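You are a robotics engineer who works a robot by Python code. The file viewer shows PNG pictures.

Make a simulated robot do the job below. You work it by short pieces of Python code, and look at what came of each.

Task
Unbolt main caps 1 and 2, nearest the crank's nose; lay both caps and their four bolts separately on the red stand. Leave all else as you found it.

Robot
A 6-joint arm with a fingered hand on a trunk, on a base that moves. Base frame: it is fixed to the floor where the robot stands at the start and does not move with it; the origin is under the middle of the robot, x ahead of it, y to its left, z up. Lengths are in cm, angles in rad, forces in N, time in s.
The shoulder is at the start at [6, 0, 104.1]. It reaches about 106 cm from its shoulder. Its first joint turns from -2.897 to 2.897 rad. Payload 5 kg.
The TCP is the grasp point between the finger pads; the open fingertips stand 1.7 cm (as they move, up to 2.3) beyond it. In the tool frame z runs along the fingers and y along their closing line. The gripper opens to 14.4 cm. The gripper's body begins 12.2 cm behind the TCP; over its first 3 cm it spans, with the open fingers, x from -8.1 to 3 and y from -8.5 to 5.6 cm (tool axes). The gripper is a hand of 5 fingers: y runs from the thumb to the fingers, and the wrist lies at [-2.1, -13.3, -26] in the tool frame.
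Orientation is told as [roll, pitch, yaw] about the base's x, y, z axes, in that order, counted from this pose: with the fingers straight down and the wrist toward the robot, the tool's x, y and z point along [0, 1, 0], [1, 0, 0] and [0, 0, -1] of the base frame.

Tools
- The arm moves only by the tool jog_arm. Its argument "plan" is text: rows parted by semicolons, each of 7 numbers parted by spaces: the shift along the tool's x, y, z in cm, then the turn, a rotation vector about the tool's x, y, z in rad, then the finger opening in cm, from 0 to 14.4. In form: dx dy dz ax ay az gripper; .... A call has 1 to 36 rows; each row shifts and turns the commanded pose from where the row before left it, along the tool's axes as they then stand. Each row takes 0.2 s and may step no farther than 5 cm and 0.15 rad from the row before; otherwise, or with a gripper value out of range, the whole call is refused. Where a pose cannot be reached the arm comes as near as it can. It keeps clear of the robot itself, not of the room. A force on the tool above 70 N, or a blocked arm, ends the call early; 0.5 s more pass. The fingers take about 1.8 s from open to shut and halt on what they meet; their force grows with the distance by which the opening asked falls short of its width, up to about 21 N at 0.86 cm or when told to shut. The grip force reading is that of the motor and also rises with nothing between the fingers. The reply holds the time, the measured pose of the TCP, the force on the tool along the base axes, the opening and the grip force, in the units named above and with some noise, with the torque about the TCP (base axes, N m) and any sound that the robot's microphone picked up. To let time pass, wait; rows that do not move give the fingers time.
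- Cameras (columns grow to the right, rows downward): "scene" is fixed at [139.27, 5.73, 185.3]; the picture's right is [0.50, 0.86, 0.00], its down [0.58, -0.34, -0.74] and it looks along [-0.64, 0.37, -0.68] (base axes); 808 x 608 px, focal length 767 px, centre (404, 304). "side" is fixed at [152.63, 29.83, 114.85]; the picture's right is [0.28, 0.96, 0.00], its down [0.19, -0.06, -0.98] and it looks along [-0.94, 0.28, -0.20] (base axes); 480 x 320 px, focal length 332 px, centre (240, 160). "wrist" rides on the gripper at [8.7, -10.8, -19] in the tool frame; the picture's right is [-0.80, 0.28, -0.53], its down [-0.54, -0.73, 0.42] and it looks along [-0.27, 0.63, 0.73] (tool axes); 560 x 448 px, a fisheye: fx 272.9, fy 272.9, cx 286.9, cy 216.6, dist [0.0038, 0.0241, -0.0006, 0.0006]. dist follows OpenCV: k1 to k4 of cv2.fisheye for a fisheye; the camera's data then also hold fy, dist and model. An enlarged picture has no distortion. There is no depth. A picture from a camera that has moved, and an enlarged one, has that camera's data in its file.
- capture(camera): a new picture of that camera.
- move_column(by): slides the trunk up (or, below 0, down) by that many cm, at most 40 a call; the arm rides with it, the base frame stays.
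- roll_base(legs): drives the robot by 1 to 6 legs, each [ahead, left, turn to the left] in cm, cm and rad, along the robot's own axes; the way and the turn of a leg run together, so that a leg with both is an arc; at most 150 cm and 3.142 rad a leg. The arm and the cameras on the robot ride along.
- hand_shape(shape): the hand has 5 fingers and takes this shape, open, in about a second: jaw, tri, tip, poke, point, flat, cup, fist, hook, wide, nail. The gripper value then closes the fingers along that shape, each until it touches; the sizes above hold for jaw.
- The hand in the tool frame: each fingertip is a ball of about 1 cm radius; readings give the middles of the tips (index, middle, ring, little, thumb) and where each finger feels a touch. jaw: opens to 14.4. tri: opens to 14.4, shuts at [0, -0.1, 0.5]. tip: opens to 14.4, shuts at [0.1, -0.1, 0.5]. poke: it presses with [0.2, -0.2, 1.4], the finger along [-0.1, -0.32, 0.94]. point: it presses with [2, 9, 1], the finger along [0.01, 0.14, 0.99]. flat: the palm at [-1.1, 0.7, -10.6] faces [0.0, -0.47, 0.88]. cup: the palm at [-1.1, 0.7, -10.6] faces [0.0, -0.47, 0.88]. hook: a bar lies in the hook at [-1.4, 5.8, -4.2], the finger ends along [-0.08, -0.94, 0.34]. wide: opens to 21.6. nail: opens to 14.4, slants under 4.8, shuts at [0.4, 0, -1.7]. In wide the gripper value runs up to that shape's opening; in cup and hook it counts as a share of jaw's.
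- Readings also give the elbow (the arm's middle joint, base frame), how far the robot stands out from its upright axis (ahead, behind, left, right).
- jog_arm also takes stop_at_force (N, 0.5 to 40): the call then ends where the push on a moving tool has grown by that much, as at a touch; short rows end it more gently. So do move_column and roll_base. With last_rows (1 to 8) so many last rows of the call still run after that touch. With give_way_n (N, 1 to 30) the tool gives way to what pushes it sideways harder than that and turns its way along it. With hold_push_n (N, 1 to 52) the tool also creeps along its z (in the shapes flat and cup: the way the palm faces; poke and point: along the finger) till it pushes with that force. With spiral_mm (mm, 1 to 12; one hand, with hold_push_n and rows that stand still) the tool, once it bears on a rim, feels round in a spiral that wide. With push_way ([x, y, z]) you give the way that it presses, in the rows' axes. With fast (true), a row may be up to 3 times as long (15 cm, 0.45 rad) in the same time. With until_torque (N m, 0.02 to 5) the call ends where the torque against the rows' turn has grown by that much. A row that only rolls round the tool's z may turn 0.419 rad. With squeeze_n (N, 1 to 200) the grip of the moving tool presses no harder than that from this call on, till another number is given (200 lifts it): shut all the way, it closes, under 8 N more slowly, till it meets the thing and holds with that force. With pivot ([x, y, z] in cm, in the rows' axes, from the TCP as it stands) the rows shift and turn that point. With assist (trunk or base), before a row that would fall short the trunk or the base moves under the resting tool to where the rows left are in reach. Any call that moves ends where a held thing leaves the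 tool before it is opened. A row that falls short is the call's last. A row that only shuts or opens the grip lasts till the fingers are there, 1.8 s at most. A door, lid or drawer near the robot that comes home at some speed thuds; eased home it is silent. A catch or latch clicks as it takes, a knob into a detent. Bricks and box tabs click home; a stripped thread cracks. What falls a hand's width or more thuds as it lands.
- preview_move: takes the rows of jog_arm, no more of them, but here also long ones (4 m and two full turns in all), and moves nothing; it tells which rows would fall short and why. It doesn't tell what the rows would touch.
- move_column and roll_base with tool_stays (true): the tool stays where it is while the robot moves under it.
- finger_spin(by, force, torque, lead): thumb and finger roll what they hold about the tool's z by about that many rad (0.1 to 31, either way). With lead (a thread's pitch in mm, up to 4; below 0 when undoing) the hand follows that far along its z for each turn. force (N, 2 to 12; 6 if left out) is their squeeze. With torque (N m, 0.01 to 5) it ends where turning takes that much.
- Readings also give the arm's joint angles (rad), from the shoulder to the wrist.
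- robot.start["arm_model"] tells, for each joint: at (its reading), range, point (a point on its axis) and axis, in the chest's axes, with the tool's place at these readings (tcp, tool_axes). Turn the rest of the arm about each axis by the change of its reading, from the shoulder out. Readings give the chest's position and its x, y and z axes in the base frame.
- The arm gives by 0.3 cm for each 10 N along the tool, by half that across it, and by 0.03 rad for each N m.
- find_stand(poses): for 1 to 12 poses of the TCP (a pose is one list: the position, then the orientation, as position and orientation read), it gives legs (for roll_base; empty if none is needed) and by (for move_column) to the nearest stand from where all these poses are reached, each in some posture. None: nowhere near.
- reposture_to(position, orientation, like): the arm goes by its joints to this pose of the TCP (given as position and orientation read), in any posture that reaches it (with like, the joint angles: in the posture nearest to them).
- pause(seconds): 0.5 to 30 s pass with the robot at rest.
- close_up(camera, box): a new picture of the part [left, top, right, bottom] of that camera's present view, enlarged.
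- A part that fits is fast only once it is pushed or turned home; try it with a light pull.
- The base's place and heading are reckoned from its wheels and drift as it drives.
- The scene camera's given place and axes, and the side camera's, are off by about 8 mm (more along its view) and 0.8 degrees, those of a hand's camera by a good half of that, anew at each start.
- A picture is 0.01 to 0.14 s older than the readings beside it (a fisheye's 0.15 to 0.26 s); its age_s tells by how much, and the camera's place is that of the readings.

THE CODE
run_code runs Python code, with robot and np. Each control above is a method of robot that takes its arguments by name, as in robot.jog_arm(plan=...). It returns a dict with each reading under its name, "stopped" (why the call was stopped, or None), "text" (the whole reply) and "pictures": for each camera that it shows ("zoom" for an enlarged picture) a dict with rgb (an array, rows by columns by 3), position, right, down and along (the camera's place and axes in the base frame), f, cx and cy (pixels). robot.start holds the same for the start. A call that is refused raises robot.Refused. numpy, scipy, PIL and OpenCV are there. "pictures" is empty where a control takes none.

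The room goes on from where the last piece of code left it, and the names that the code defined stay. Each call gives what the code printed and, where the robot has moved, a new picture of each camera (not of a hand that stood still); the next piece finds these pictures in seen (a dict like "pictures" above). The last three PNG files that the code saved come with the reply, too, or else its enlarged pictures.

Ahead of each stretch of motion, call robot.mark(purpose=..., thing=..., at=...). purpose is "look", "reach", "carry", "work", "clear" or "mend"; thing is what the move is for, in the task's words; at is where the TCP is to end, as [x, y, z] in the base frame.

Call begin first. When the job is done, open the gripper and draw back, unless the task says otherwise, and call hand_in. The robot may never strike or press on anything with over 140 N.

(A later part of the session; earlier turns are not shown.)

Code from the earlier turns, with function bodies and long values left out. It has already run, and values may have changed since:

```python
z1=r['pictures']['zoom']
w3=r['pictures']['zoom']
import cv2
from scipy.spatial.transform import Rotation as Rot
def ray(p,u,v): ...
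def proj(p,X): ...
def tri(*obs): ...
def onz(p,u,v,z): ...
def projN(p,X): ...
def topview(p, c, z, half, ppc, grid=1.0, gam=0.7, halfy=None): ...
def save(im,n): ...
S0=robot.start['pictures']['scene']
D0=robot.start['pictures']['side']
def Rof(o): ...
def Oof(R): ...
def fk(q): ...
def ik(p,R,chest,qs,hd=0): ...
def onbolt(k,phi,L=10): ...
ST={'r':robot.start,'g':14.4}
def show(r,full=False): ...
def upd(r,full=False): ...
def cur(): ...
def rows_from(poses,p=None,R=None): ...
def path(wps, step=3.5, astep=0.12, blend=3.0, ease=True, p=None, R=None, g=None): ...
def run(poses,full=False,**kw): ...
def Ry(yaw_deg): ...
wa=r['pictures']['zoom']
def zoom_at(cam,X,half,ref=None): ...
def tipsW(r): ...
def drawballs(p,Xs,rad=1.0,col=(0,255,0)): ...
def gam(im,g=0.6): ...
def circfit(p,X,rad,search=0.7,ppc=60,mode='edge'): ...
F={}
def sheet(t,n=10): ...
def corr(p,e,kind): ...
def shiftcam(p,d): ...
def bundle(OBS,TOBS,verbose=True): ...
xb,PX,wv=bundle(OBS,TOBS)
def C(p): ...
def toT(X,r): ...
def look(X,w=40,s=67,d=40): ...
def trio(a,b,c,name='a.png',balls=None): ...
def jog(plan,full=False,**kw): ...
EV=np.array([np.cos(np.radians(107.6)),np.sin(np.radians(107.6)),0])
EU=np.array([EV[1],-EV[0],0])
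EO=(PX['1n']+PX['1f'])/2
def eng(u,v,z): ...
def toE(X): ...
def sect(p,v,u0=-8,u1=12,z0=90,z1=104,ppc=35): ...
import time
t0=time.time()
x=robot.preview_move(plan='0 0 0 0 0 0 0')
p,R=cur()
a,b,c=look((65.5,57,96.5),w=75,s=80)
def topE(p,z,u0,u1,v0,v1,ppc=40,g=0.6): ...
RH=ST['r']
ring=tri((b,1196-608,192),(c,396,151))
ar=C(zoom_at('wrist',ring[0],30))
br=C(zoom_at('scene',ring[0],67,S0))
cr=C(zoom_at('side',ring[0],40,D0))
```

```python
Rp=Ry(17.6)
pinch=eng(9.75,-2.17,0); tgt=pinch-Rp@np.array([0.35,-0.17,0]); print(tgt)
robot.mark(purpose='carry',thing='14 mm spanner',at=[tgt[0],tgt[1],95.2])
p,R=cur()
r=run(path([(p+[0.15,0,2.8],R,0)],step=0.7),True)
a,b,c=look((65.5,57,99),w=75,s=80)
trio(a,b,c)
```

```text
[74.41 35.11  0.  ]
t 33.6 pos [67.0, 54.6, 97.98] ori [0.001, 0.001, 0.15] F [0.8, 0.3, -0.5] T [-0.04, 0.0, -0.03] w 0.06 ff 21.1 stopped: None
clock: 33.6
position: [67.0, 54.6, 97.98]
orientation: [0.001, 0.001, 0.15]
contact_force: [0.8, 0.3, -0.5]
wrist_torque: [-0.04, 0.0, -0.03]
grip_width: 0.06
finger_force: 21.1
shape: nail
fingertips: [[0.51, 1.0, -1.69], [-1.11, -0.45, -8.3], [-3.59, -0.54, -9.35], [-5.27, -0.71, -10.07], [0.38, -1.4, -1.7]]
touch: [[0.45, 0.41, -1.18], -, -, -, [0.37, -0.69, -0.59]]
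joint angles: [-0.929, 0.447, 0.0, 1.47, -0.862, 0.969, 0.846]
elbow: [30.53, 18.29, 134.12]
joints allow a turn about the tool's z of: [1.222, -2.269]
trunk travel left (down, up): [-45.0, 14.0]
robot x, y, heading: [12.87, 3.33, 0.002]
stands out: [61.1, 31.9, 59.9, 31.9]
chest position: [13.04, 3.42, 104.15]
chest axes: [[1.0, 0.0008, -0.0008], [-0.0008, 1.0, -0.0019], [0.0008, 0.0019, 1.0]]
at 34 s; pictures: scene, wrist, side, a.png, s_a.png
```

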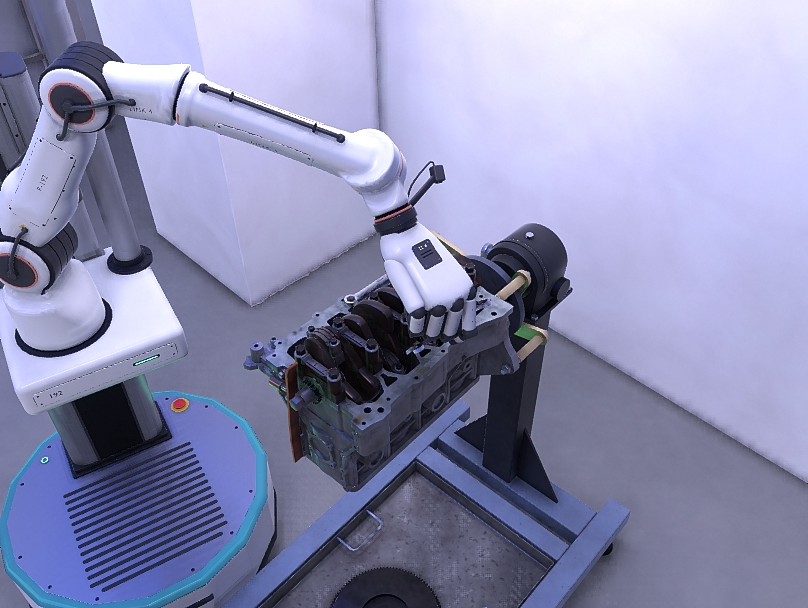

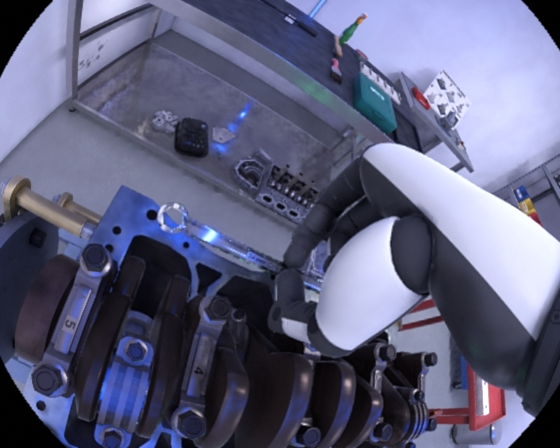

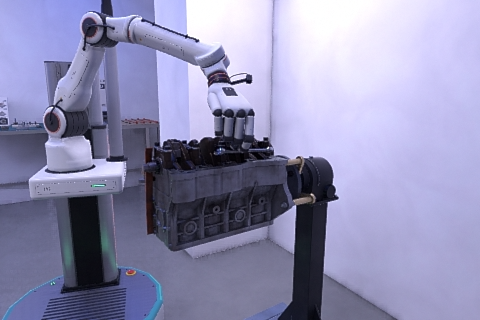

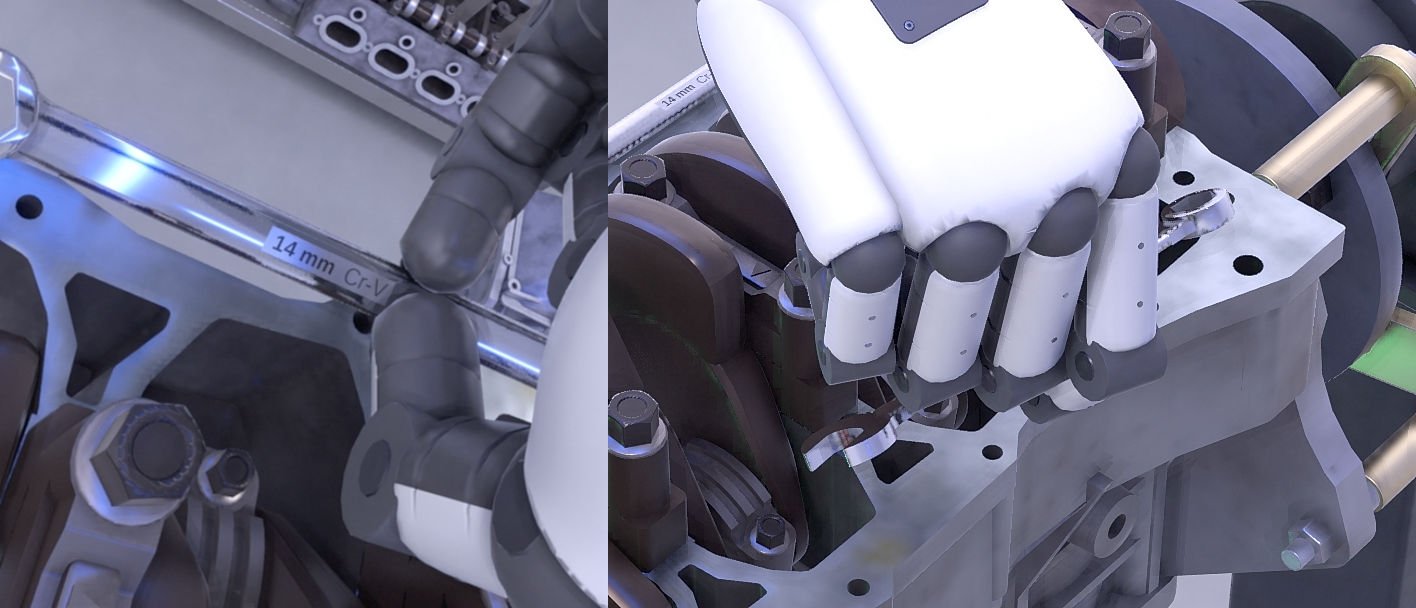

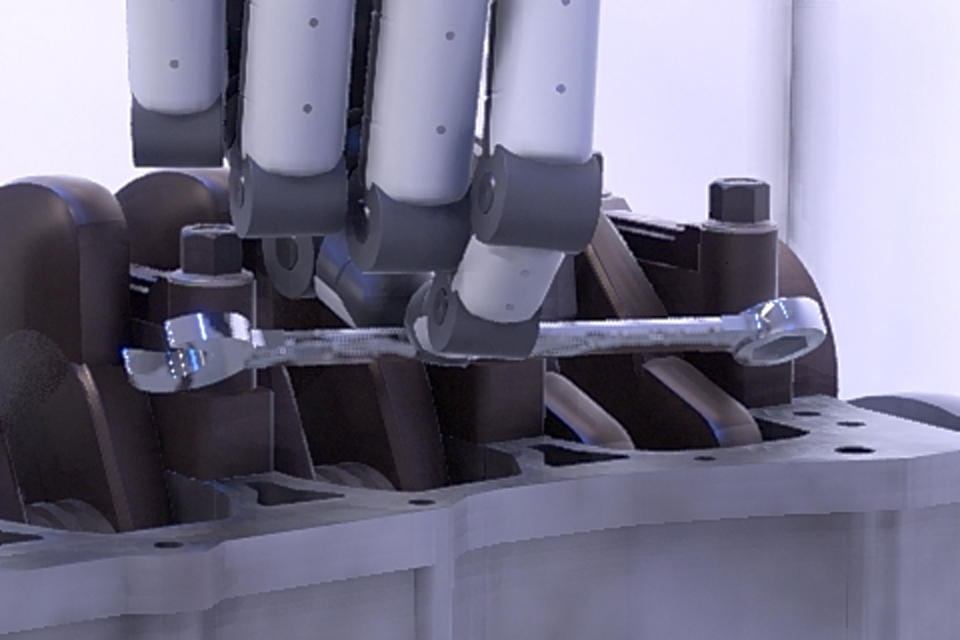

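```python
p,R=cur()
r=run(path([([67.3,54.3,102.0],R,0),([tgt[0]-0.3,tgt[1]+0.6,102.0],Rp,0),([tgt[0],tgt[1],97.0],Rp,0)],step=1.8,blend=1.5),True)
a,b,c=look(eng(9.5,2,97),w=75,s=80)
trio(a,b,c)
```

```text
t 37.5 pos [74.36, 35.17, 96.96] ori [0.003, 0.001, 0.308] F [-0.3, 0.5, -0.7] T [0.0, -0.02, -0.02] w 0.16 ff 21.1 stopped: None
clock: 37.5
position: [74.36, 35.17, 96.96]
orientation: [0.003, 0.001, 0.308]
contact_force: [-0.3, 0.5, -0.7]
wrist_torque: [0.0, -0.02, -0.02]
grip_width: 0.16
finger_force: 21.1
shape: nail
fingertips: [[0.51, 1.0, -1.69], [-1.11, -0.45, -8.3], [-3.59, -0.54, -9.35], [-5.27, -0.71, -10.07], [0.29, -1.23, -1.65]]
touch: [[0.39, 0.43, -1.28], -, -, -, [0.17, -0.62, -0.62]]
joint angles: [-0.538, 0.23, 0.0, 1.796, -0.435, 0.579, 0.291]
elbow: [29.2, 8.85, 137.68]
joints allow a turn about the tool's z of: [2.094, 0.0]
trunk travel left (down, up): [-45.0, 14.0]
robot x, y, heading: [12.87, 3.33, 0.002]
stands out: [68.4, 31.9, 38.4, 31.9]
chest position: [13.02, 3.24, 103.98]
chest axes: [[1.0, 0.0008, -0.001], [-0.0008, 1.0, -0.0012], [0.001, 0.0012, 1.0]]
at 38 s; pictures: scene, wrist, side, a.png, s_a.png
```

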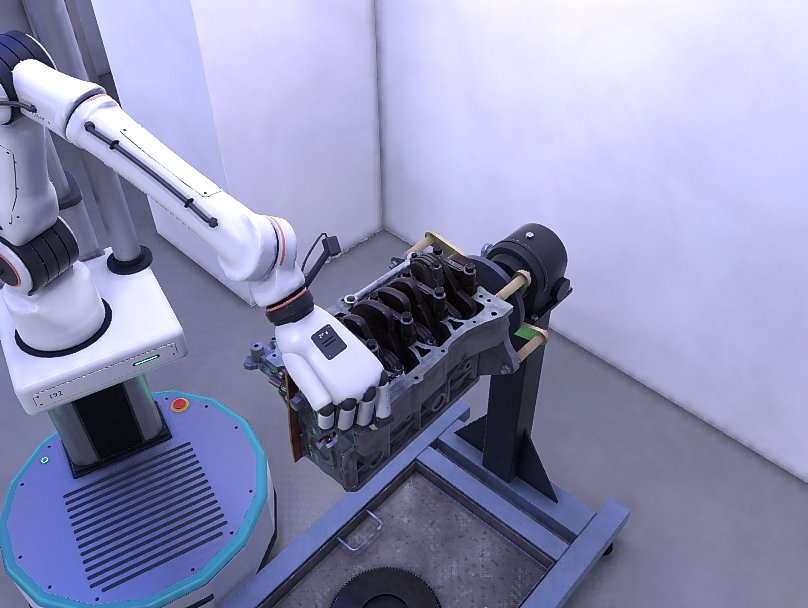

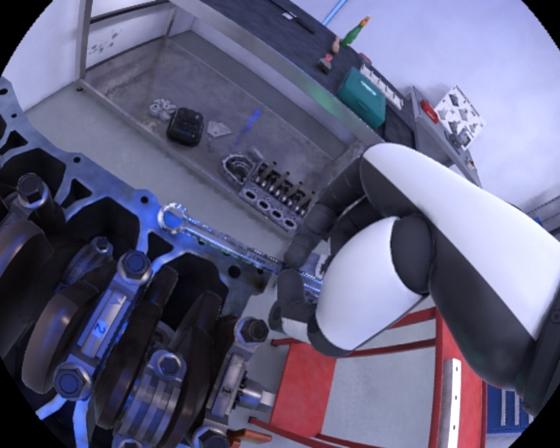

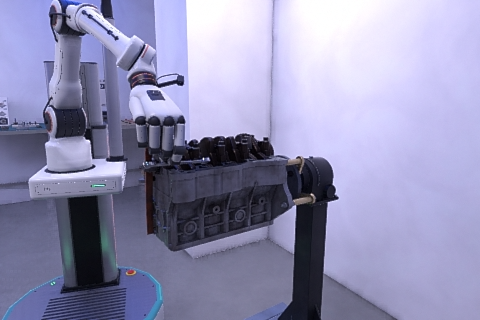

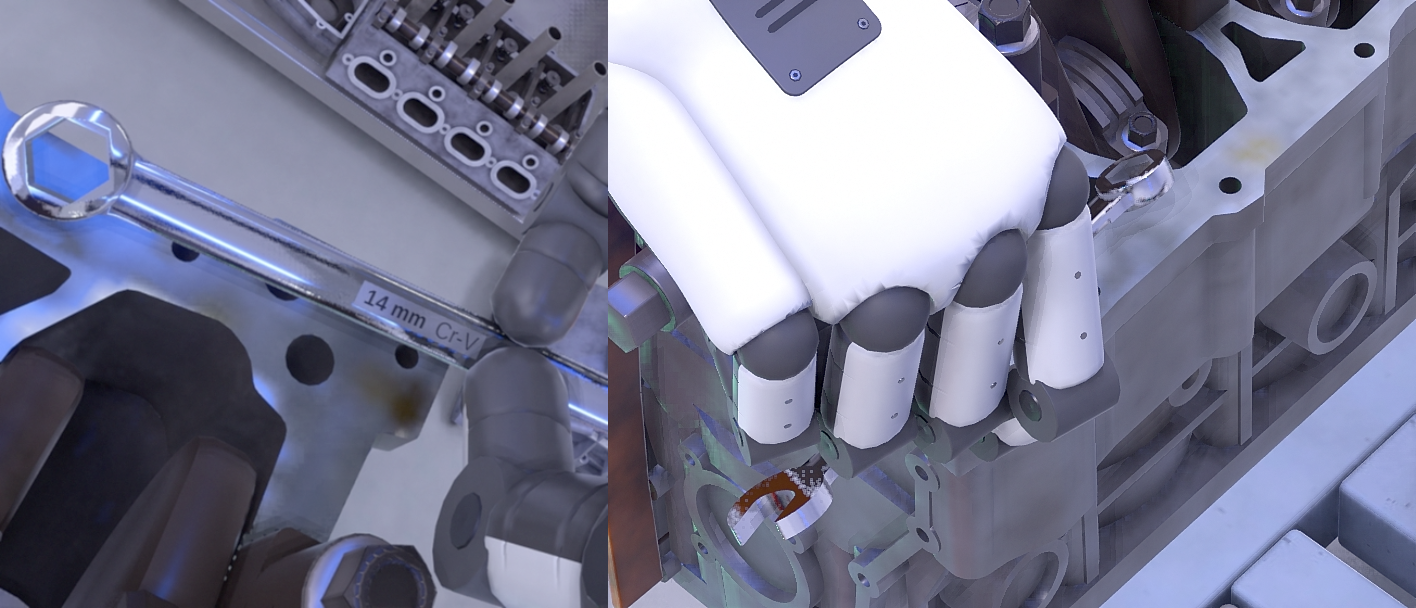

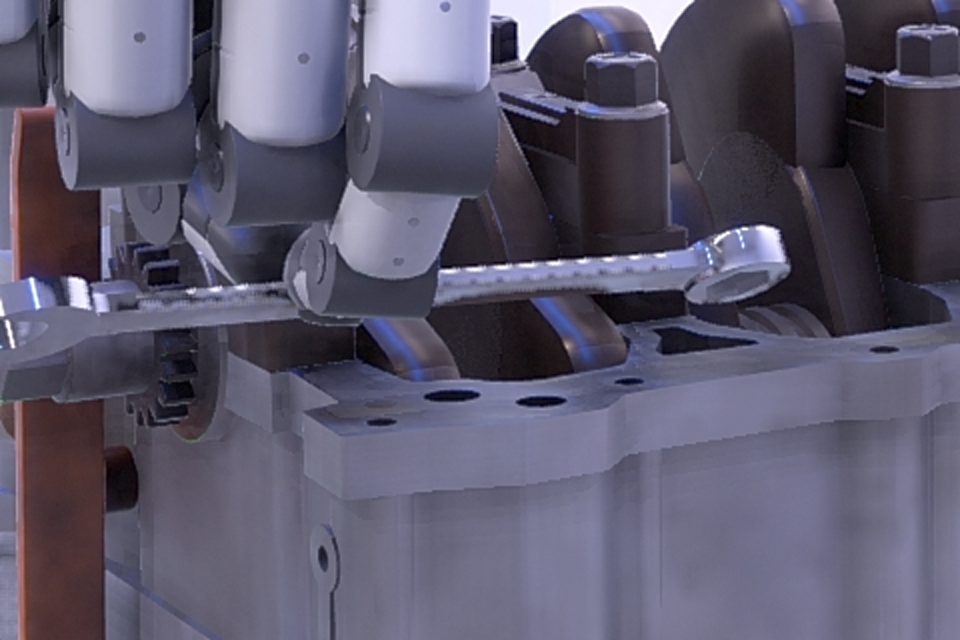

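```python
RH=ST['r']
ring=tri((b,1136-608,180),(c,738/2,265/2),(a,68*560/608,162*560/608)); print(ring, toT(ring[0],RH),toE(ring[0]))
print(toE(np.array(RH['position'])+Rof(RH['orientation'])@[0.35,-0.15,-0.9]))
for k in ['A','C','D','1f']:
    Y,_,_=circfit(a,PX[k],F[k][1],search=0.4,mode=F[k][2]) if k=='A' else (None,0,0)
    if Y is not None: print(k,Y-PX[k])
```

```text
(array([70.44, 44.76, 97.39]), array([0.02, 0.1 , 0.11])) [10.33 -0.82 -0.39] [ 9.06  7.88 97.39]
[ 9.74 -2.1  97.86]
A [-0.05 -0.09  0.  ]
at 38 s; pictures: none, as the robot has not moved
```

```python
p,R=cur()
R2=R@Rot.from_rotvec([0,0.075,0]).as_matrix()
P2=p-0.25*EU+0.25*EV
r=run(path([([P2[0],P2[1],95.9],R2,0),([P2[0],P2[1],94.9],R2,0)],step=0.45,astep=0.03,blend=0.5),True,stop_at_force=2.5)
a,b,c=look(eng(9.5,2,96),w=75,s=80)
trio(a,b,c)
```

```text
t 39.2 pos [74.21, 35.34, 95.05] ori [0.078, -0.002, 0.309] F [0.1, 0.4, -0.1] T [0.05, 0.05, 0.05] w 0.16 ff 20.9 stopped: None
clock: 39.2
position: [74.21, 35.34, 95.05]
orientation: [0.078, -0.002, 0.309]
contact_force: [0.1, 0.4, -0.1]
wrist_torque: [0.05, 0.05, 0.05]
grip_width: 0.16
finger_force: 20.9
shape: nail
fingertips: [[0.48, 1.15, -1.71], [-1.11, -0.45, -8.3], [-3.59, -0.54, -9.35], [-5.27, -0.71, -10.07], [0.29, -1.23, -1.65]]
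touch: [[0.43, 0.44, -1.29], -, -, -, [0.09, -0.59, -0.58]]
joint angles: [-0.504, 0.237, 0.0, 1.847, -0.265, 0.475, 0.215]
elbow: [29.58, 9.06, 137.68]
joints allow a turn about the tool's z of: [2.269, 0.0]
trunk travel left (down, up): [-45.0, 14.0]
robot x, y, heading: [12.87, 3.33, 0.002]
stands out: [68.2, 31.9, 36.9, 31.9]
chest position: [13.02, 3.23, 103.98]
chest axes: [[1.0, 0.0008, -0.0009], [-0.0008, 1.0, -0.0011], [0.0009, 0.0011, 1.0]]
at 39 s; pictures: scene, wrist, side, a.png, s_a.png
```

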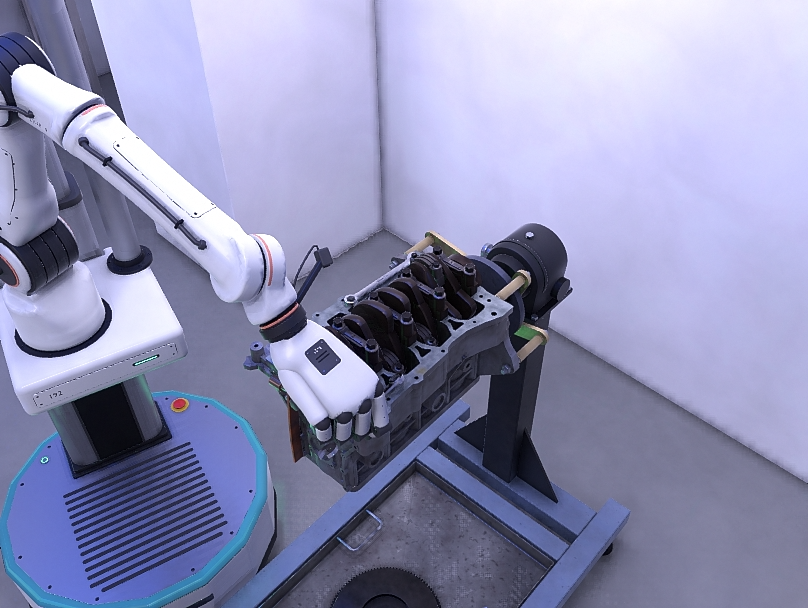

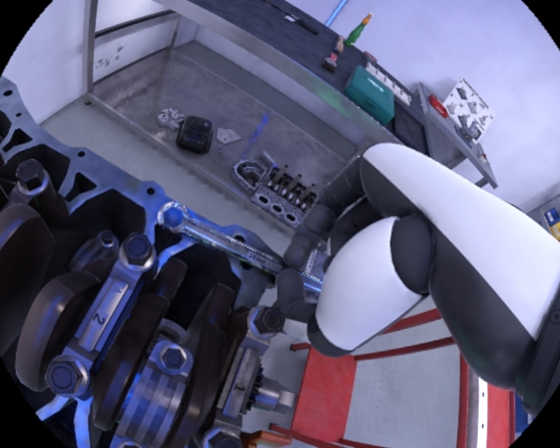

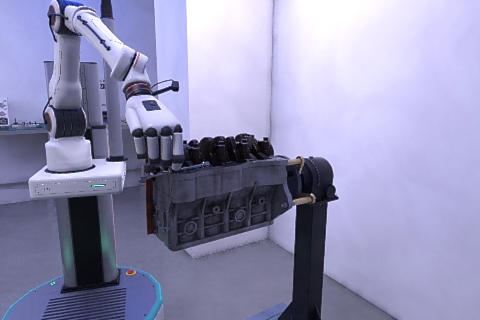

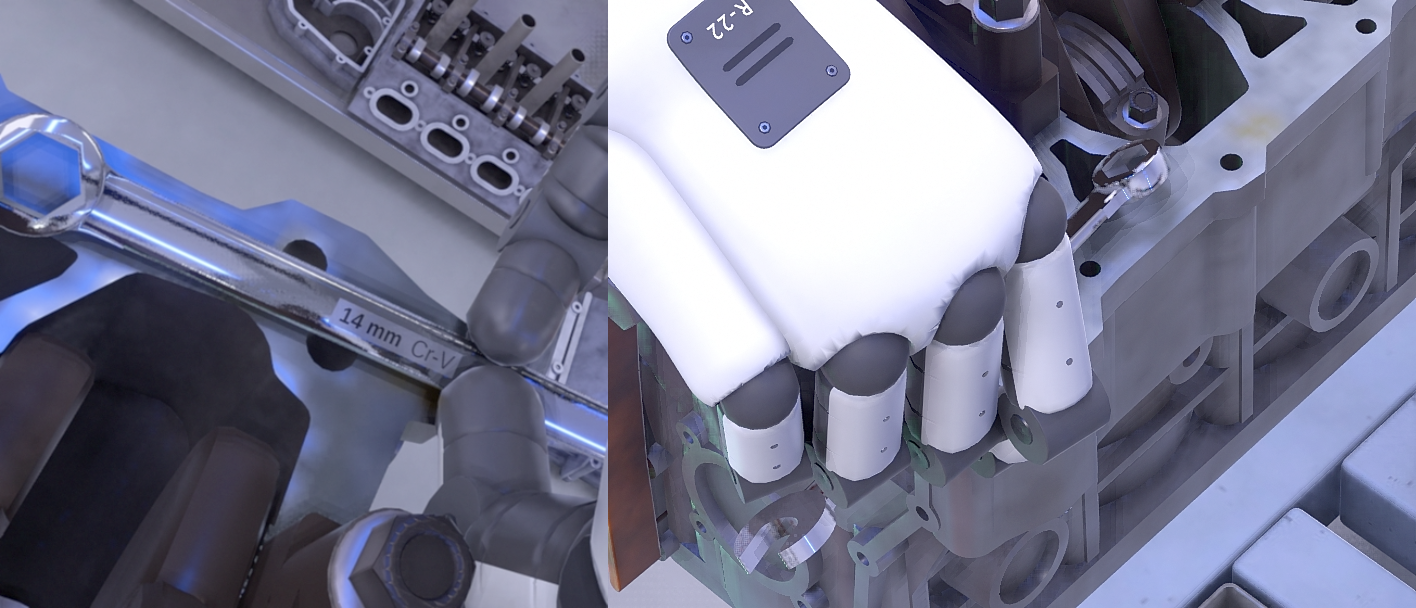

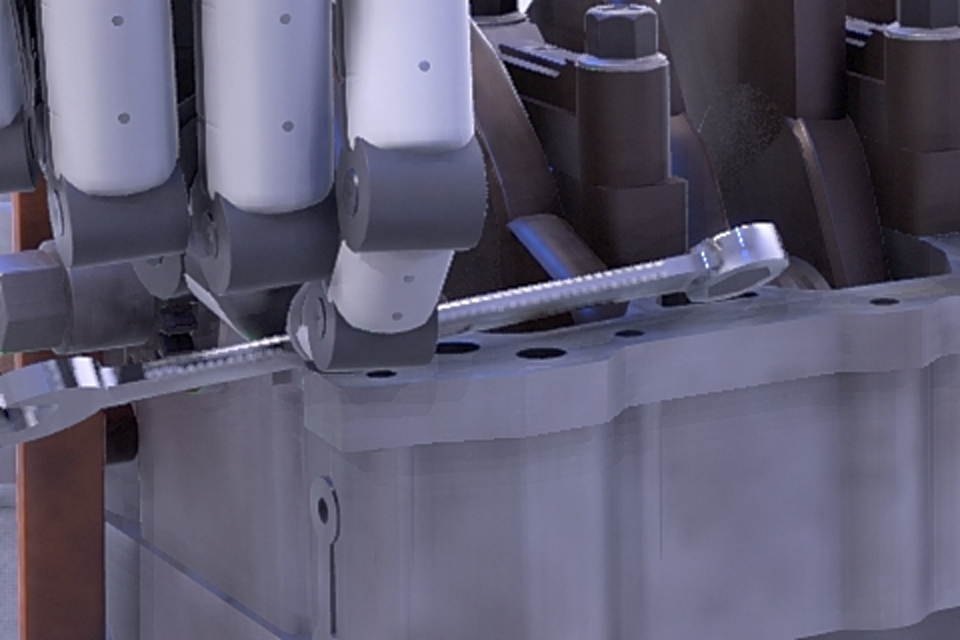

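```python
robot.mark(purpose='clear',thing='14 mm spanner',at=[74.2,35.3,104])
r=jog('0 0 0.1 0 0 0 0.5; 0 0 0 0 0 0 1.0; 0 0 0 0 0 0 1.5; 0 0 0 0 0 0 2.0',True)
a,b,c=look(eng(9.5,2,96),w=75,s=80)
trio(a,b,c)
```

```text
t 41.2 pos [74.21, 35.39, 94.84] ori [0.075, 0.0, 0.309] F [-1.5, -0.6, 0.7] T [-0.02, 0.03, 0.02] w 2.1 ff 0.1 stopped: None
clock: 41.2
position: [74.21, 35.39, 94.84]
orientation: [0.075, 0.0, 0.309]
contact_force: [-1.5, -0.6, 0.7]
mean force: [0.01, 0.24, 0.18]
wrist_torque: [-0.02, 0.03, 0.02]
grip_width: 2.1
finger_force: 0.1
shape: nail
fingertips: [[0.44, 2.09, -1.61], [-1.35, -0.6, -6.71], [-3.55, -0.99, -7.83], [-5.06, -1.17, -8.76], [0.31, -2.19, -1.89]]
joint angles: [-0.506, 0.241, 0.0, 1.847, -0.269, 0.471, 0.22]
elbow: [29.78, 8.88, 137.36]
joints allow a turn about the tool's z of: [2.269, 0.0]
trunk travel left (down, up): [-45.0, 14.0]
robot x, y, heading: [12.87, 3.33, 0.002]
stands out: [69.1, 31.9, 36.9, 31.9]
chest position: [13.02, 3.23, 103.98]
chest axes: [[1.0, 0.0008, -0.0009], [-0.0008, 1.0, -0.0012], [0.0009, 0.0012, 1.0]]
at 41 s; pictures: scene, wrist, side, a.png, s_a.png
```

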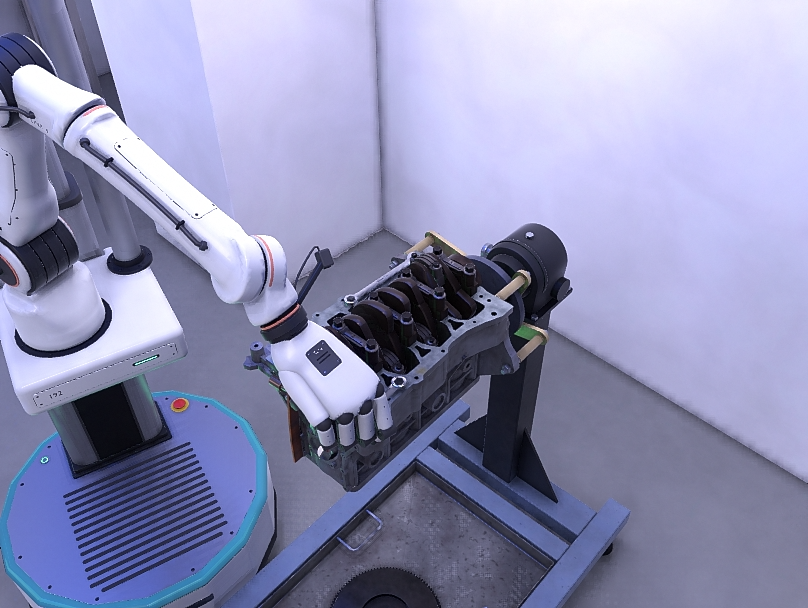

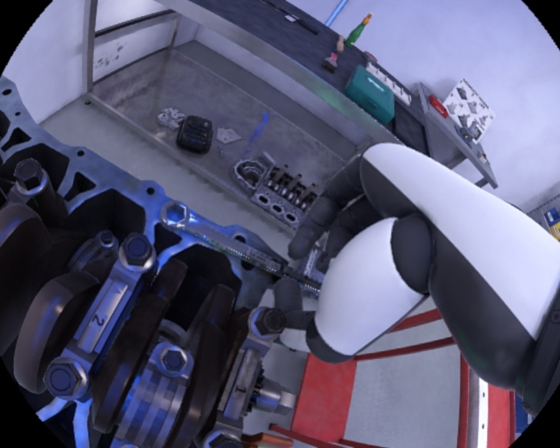

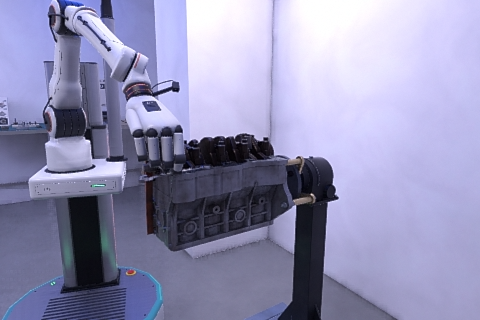

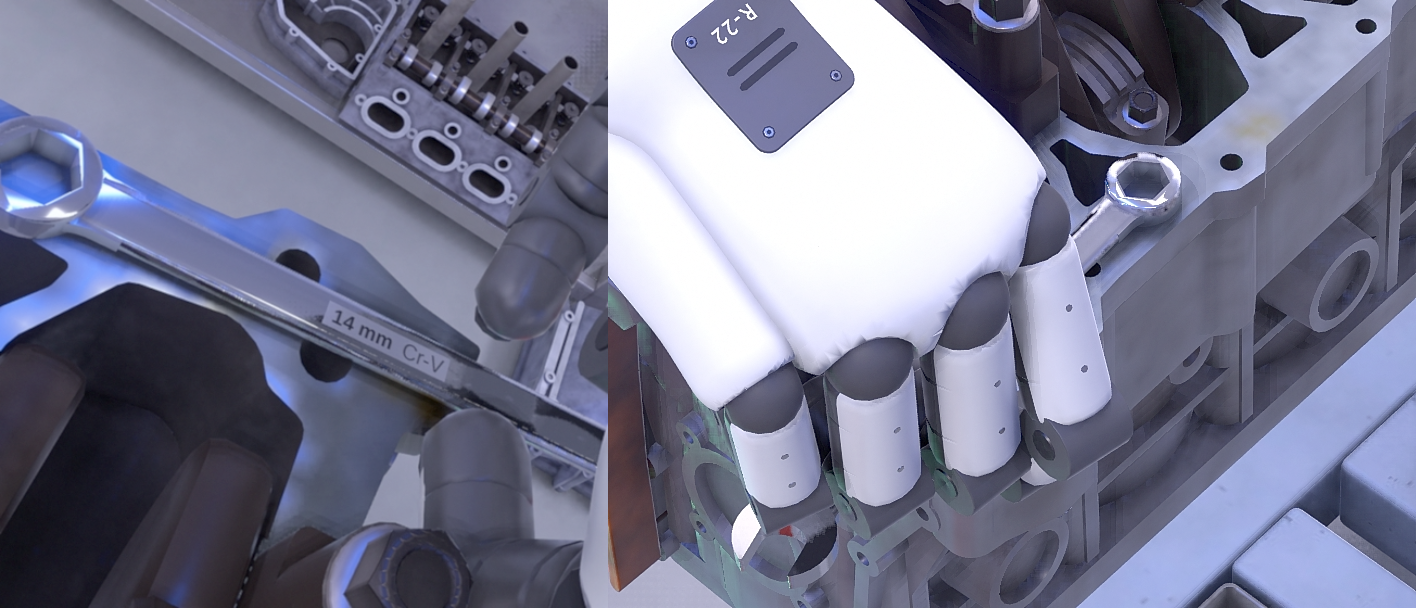

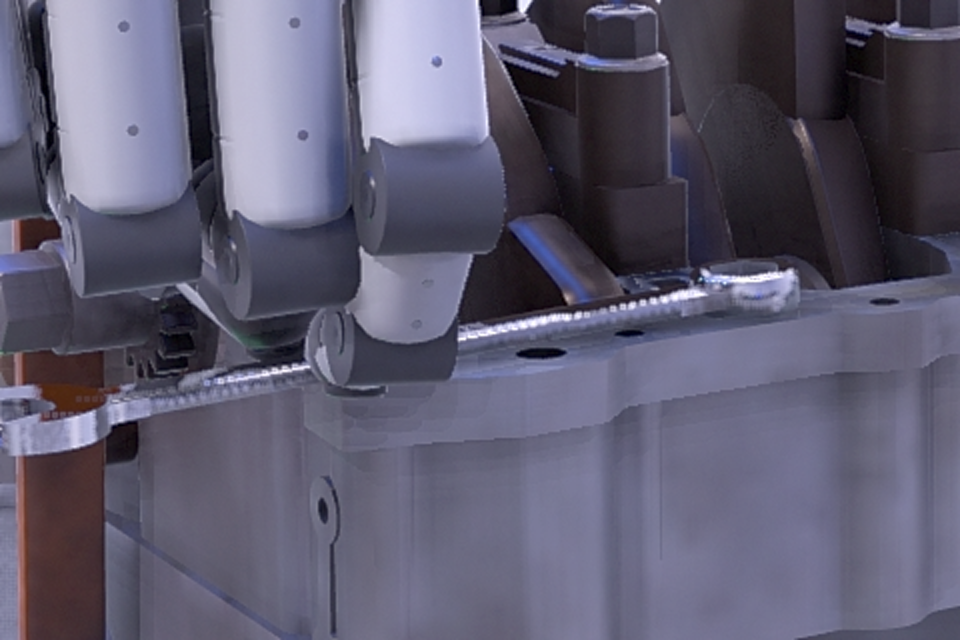

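```python
p,R=cur()
g=eng(10.05,-4.5,99.4)
r=run(path([(p+[0,0,1.6],R,2.2),(g,Ry(21),2.6)],step=1.6,blend=1.2))
r=upd(robot.hand_shape(shape='tri')); ST['g']=14.4
a,b,c=look(eng(9.8,0,95.7),w=80,s=80)
trio(a,b,c)
save(np.hstack([topE(a,95.8,6,14,-11,11,45),topE(b,95.8,6,14,-11,11,45,g=0.8)]),'b.png')
```

```text
t 42.6 pos [75.13, 33.25, 99.44] ori [0.001, -0.004, 0.366] F [-0.3, 0.5, -0.3] T [0.02, 0.02, 0.01] w 2.5 ff 0.0 stopped: None
t 43.5 pos [75.15, 33.26, 99.44] ori [0.002, -0.002, 0.365] F [0.1, 0.2, -0.2] T [-0.03, 0.0, 0.02] w 13.39 ff 0.1 stopped: None
at 44 s; pictures: scene, wrist, side, a.png, s_a.png, b.png
```

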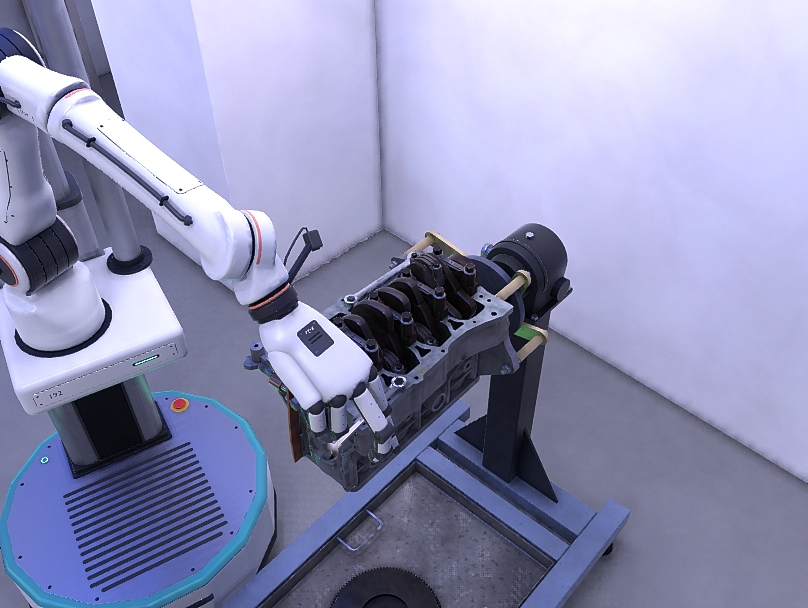

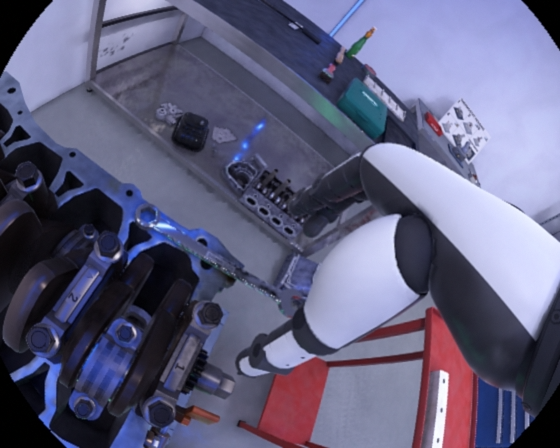

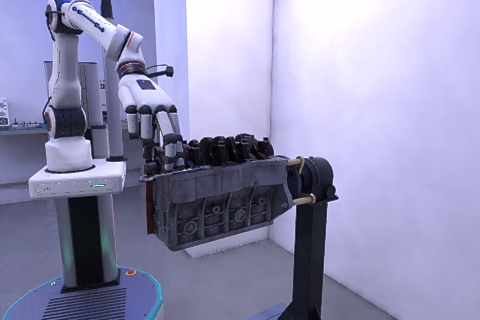

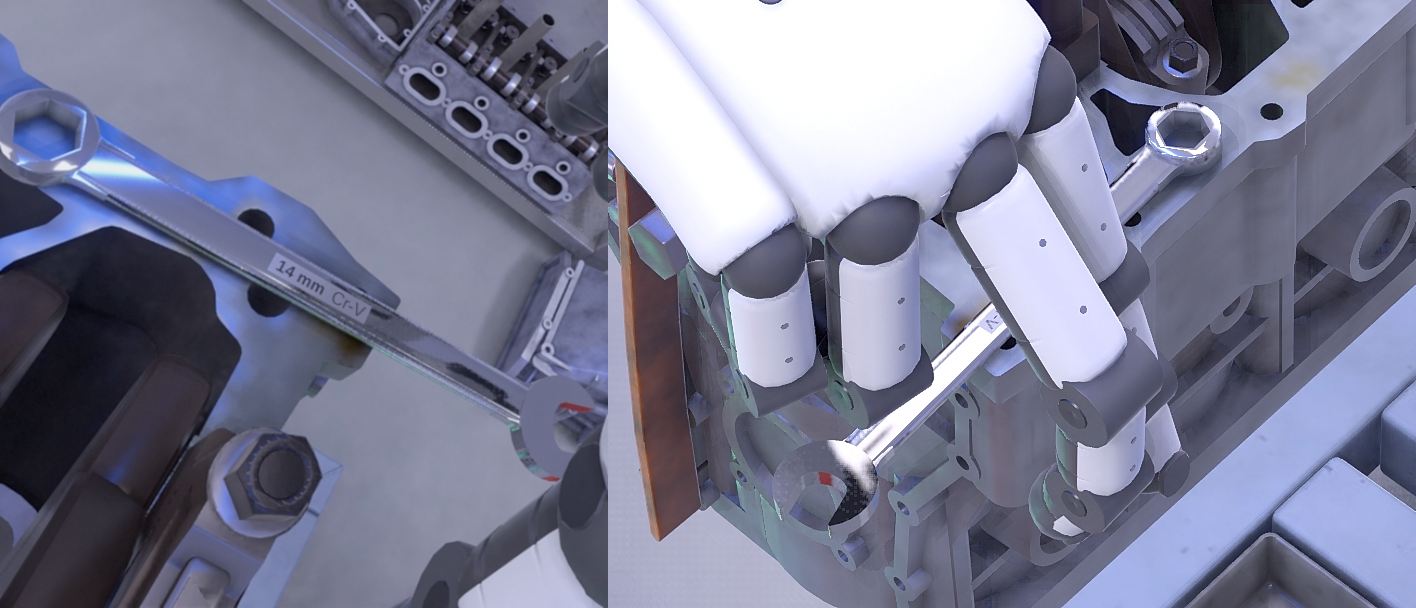

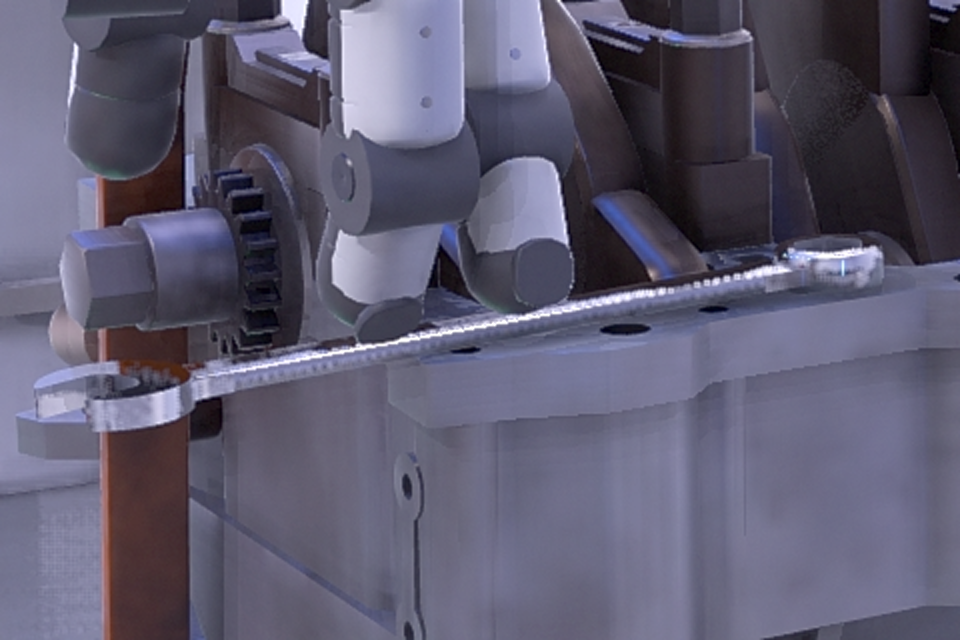

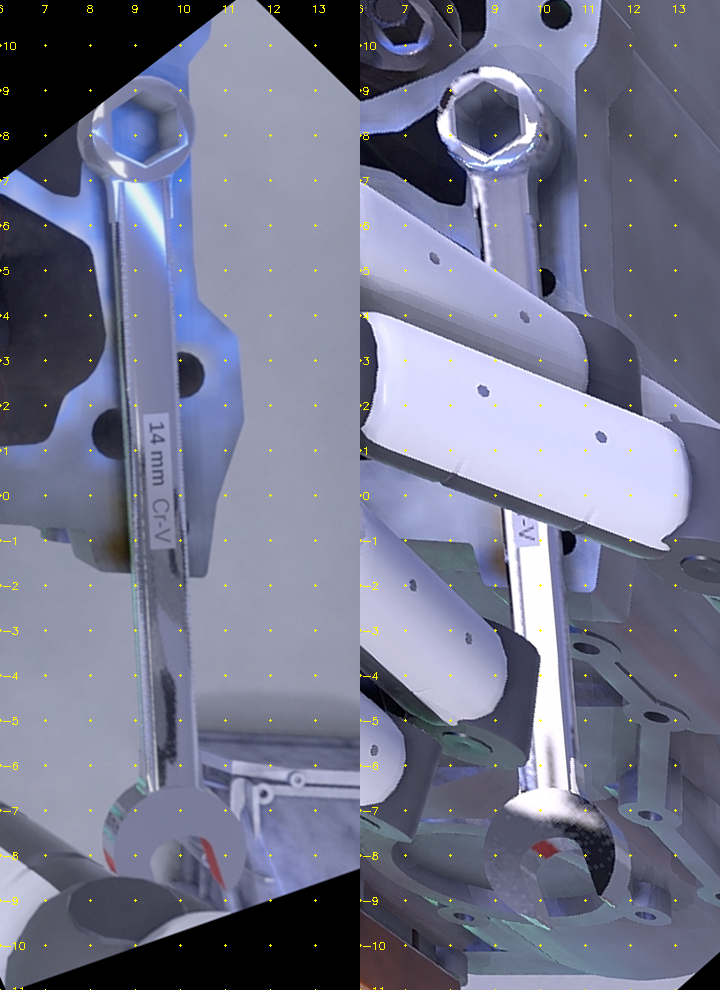

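```python
Rg=Ry(21.3)@Rot.from_rotvec([-0.06,0.015,0]).as_matrix()
gp=eng(9.86,-4.45,95.42)-Rg@np.array([0,0.05,0.40]); print(gp)
robot.mark(purpose='reach',thing='14 mm spanner',at=list(gp))
p,R=cur()
ps=path([(gp+[0,0,2.6],Rg,2.4)],step=0.3,astep=0.015,ease=False)
ps=[(P,Q,g) for (P,Q,_),g in zip(ps,[10,7,4.5,2.4,2.4,2.4,2.4,2.4,2.4,2.4,2.4])]
ps+=path([(gp,Rg,2.4)],step=0.6,p=ps[-1][0],R=ps[-1][1],g=2.4)
r=run(ps,True,stop_at_force=3)
a,b,c=look(eng(9.8,-3.5,95.7),w=55,s=67)
print([toE(x) for x in tipsW(r)[[0,1,4]]])
trio(a,b,c,balls=tipsW(r)[[0,1,4]])
```

```text
[74.87 33.22 95.82]
t 46.3 pos [75.01, 33.24, 95.73] ori [0.015, -0.056, 0.374] F [0.6, -0.6, -1.0] T [-0.01, 0.0, 0.01] w 2.35 ff 0.0 stopped: None
clock: 46.3
position: [75.01, 33.24, 95.73]
orientation: [0.015, -0.056, 0.374]
contact_force: [0.6, -0.6, -1.0]
wrist_torque: [-0.01, 0.0, 0.01]
grip_width: 2.35
finger_force: 0.0
shape: tri
fingertips: [[1.21, 2.35, 0.66], [-1.22, 2.24, 0.62], [-3.5, -1.01, -7.81], [-5.06, -1.17, -8.76], [0.04, -2.38, 0.47]]
joint angles: [-0.476, 0.199, 0.0, 1.892, -0.264, 0.408, 0.136]
elbow: [28.77, 8.05, 138.14]
joints allow a turn about the tool's z of: [0.0, 0.0]
trunk travel left (down, up): [-45.0, 14.0]
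robot x, y, heading: [12.87, 3.33, 0.002]
stands out: [69.9, 31.9, 34.8, 31.9]
chest position: [13.02, 3.23, 103.98]
chest axes: [[1.0, 0.0008, -0.0009], [-0.0008, 1.0, -0.0011], [0.0009, 0.0011, 1.0]]
[array([12.22, -3.11, 95.22]), array([12.27, -5.54, 95.22]), array([ 7.58, -4.59, 95.13])]
at 46 s; pictures: scene, wrist, side, a.png, s_a.png
```

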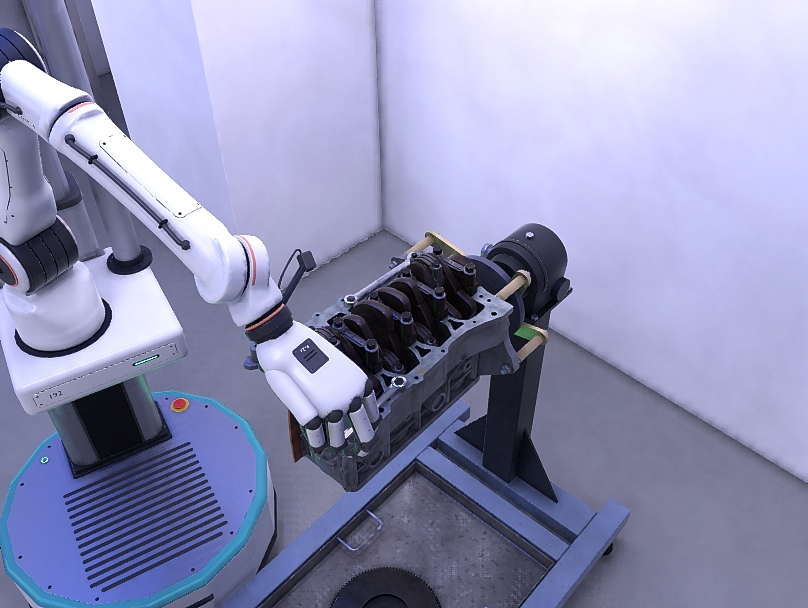

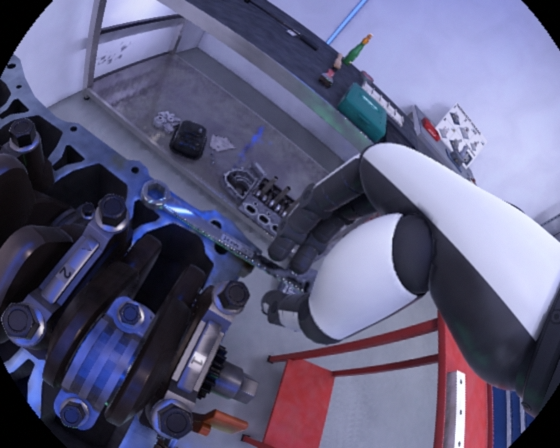

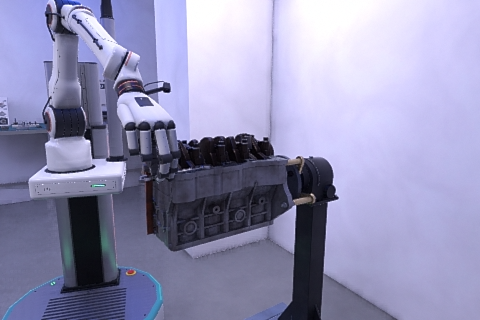

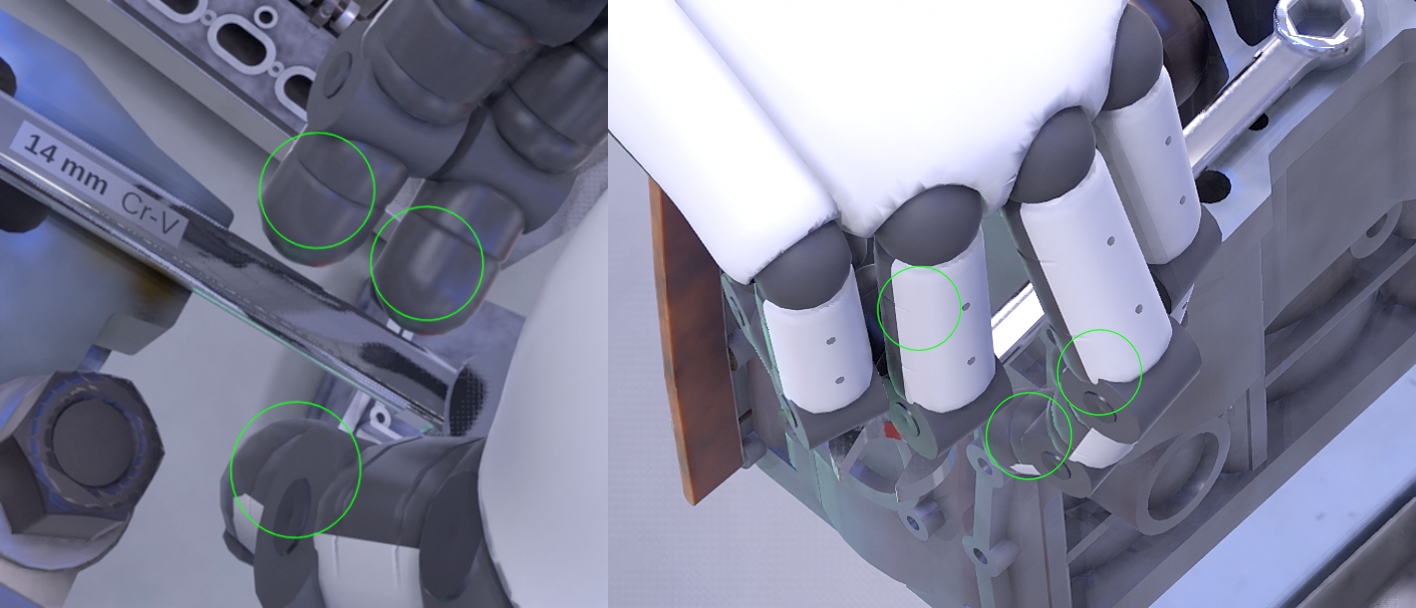

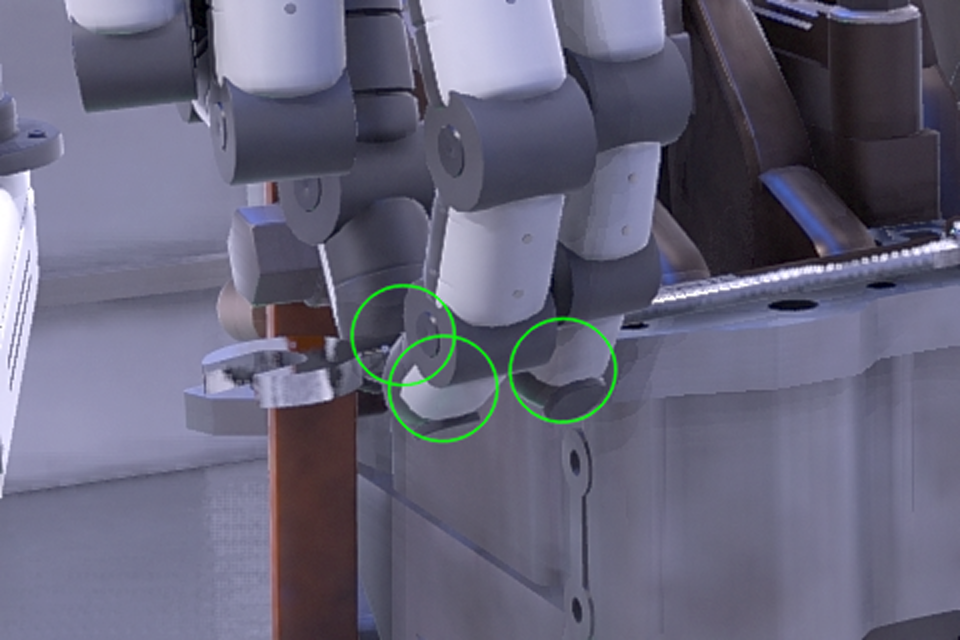

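```python
r=jog('0 0 0 0 0 0 0; 0 0 0 0 0 0 0',squeeze_n=7); print(r['fingertips'],r.get('touch'))
tp=np.array(r['fingertips']); 
dz=[(t[2]-tp[i][2]) if t else None for i,t in enumerate(r.get('touch') or [None]*5)]; print(dz)
if all(dz[i] is not None and abs(dz[i])<0.25 for i in (0,1,4)):
    r=jog('0 0 0 0 0 0 0; 0 0 0 0 0 0 0; 0 0 0 0 0 0 0',True,squeeze_n=200)
a,b,c=look(eng(9.8,-3.5,95.7),w=55,s=67)
trio(a,b,c)
```

```text
t 47.6 pos [75.0, 33.23, 95.7] ori [0.015, -0.056, 0.372] F [0.1, -0.6, 1.0] T [-0.04, 0.0, -0.04] w 0.85 ff 7.1 stopped: None
[[1.2, 1.46, 0.48], [-1.33, 1.39, 0.64], [-3.51, -1.04, -8.44], [-5.06, -1.08, -9.25], [-0.03, -1.47, 0.33]] [[1.3, 0.69, 0.47], [-1.2, 0.68, 0.44], None, None, [0.05, -0.63, 0.43]]
[np.float64(-0.010000000000000009), np.float64(-0.2), None, None, np.float64(0.09999999999999998)]
t 48.6 pos [75.01, 33.23, 95.71] ori [0.015, -0.056, 0.372] F [-0.9, 0.7, 1.1] T [-0.01, 0.04, -0.05] w 0.67 ff 20.9 stopped: None
clock: 48.6
position: [75.01, 33.23, 95.71]
orientation: [0.015, -0.056, 0.372]
contact_force: [-0.9, 0.7, 1.1]
mean force: [-0.12, -0.07, 0.23]
wrist_torque: [-0.01, 0.04, -0.05]
grip_width: 0.67
finger_force: 20.9
shape: tri
fingertips: [[1.16, 1.4, 0.65], [-1.29, 1.32, 0.54], [-3.63, -0.75, -9.32], [-5.25, -0.83, -10.06], [-0.01, -1.4, 0.34]]
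touch: [[1.17, 0.81, 0.57], [-1.32, 0.64, 0.47], -, -, [0.01, -0.61, 0.43]]
joint angles: [-0.476, 0.199, 0.0, 1.894, -0.265, 0.408, 0.138]
elbow: [28.77, 8.05, 138.14]
joints allow a turn about the tool's z of: [0.0, 0.0]
trunk travel left (down, up): [-45.0, 14.0]
robot x, y, heading: [12.87, 3.33, 0.002]
stands out: [69.2, 31.9, 34.7, 31.9]
chest position: [13.02, 3.23, 103.98]
chest axes: [[1.0, 0.0008, -0.0009], [-0.0008, 1.0, -0.0011], [0.0009, 0.0011, 1.0]]
at 49 s; pictures: scene, wrist, side, a.png, s_a.png
```

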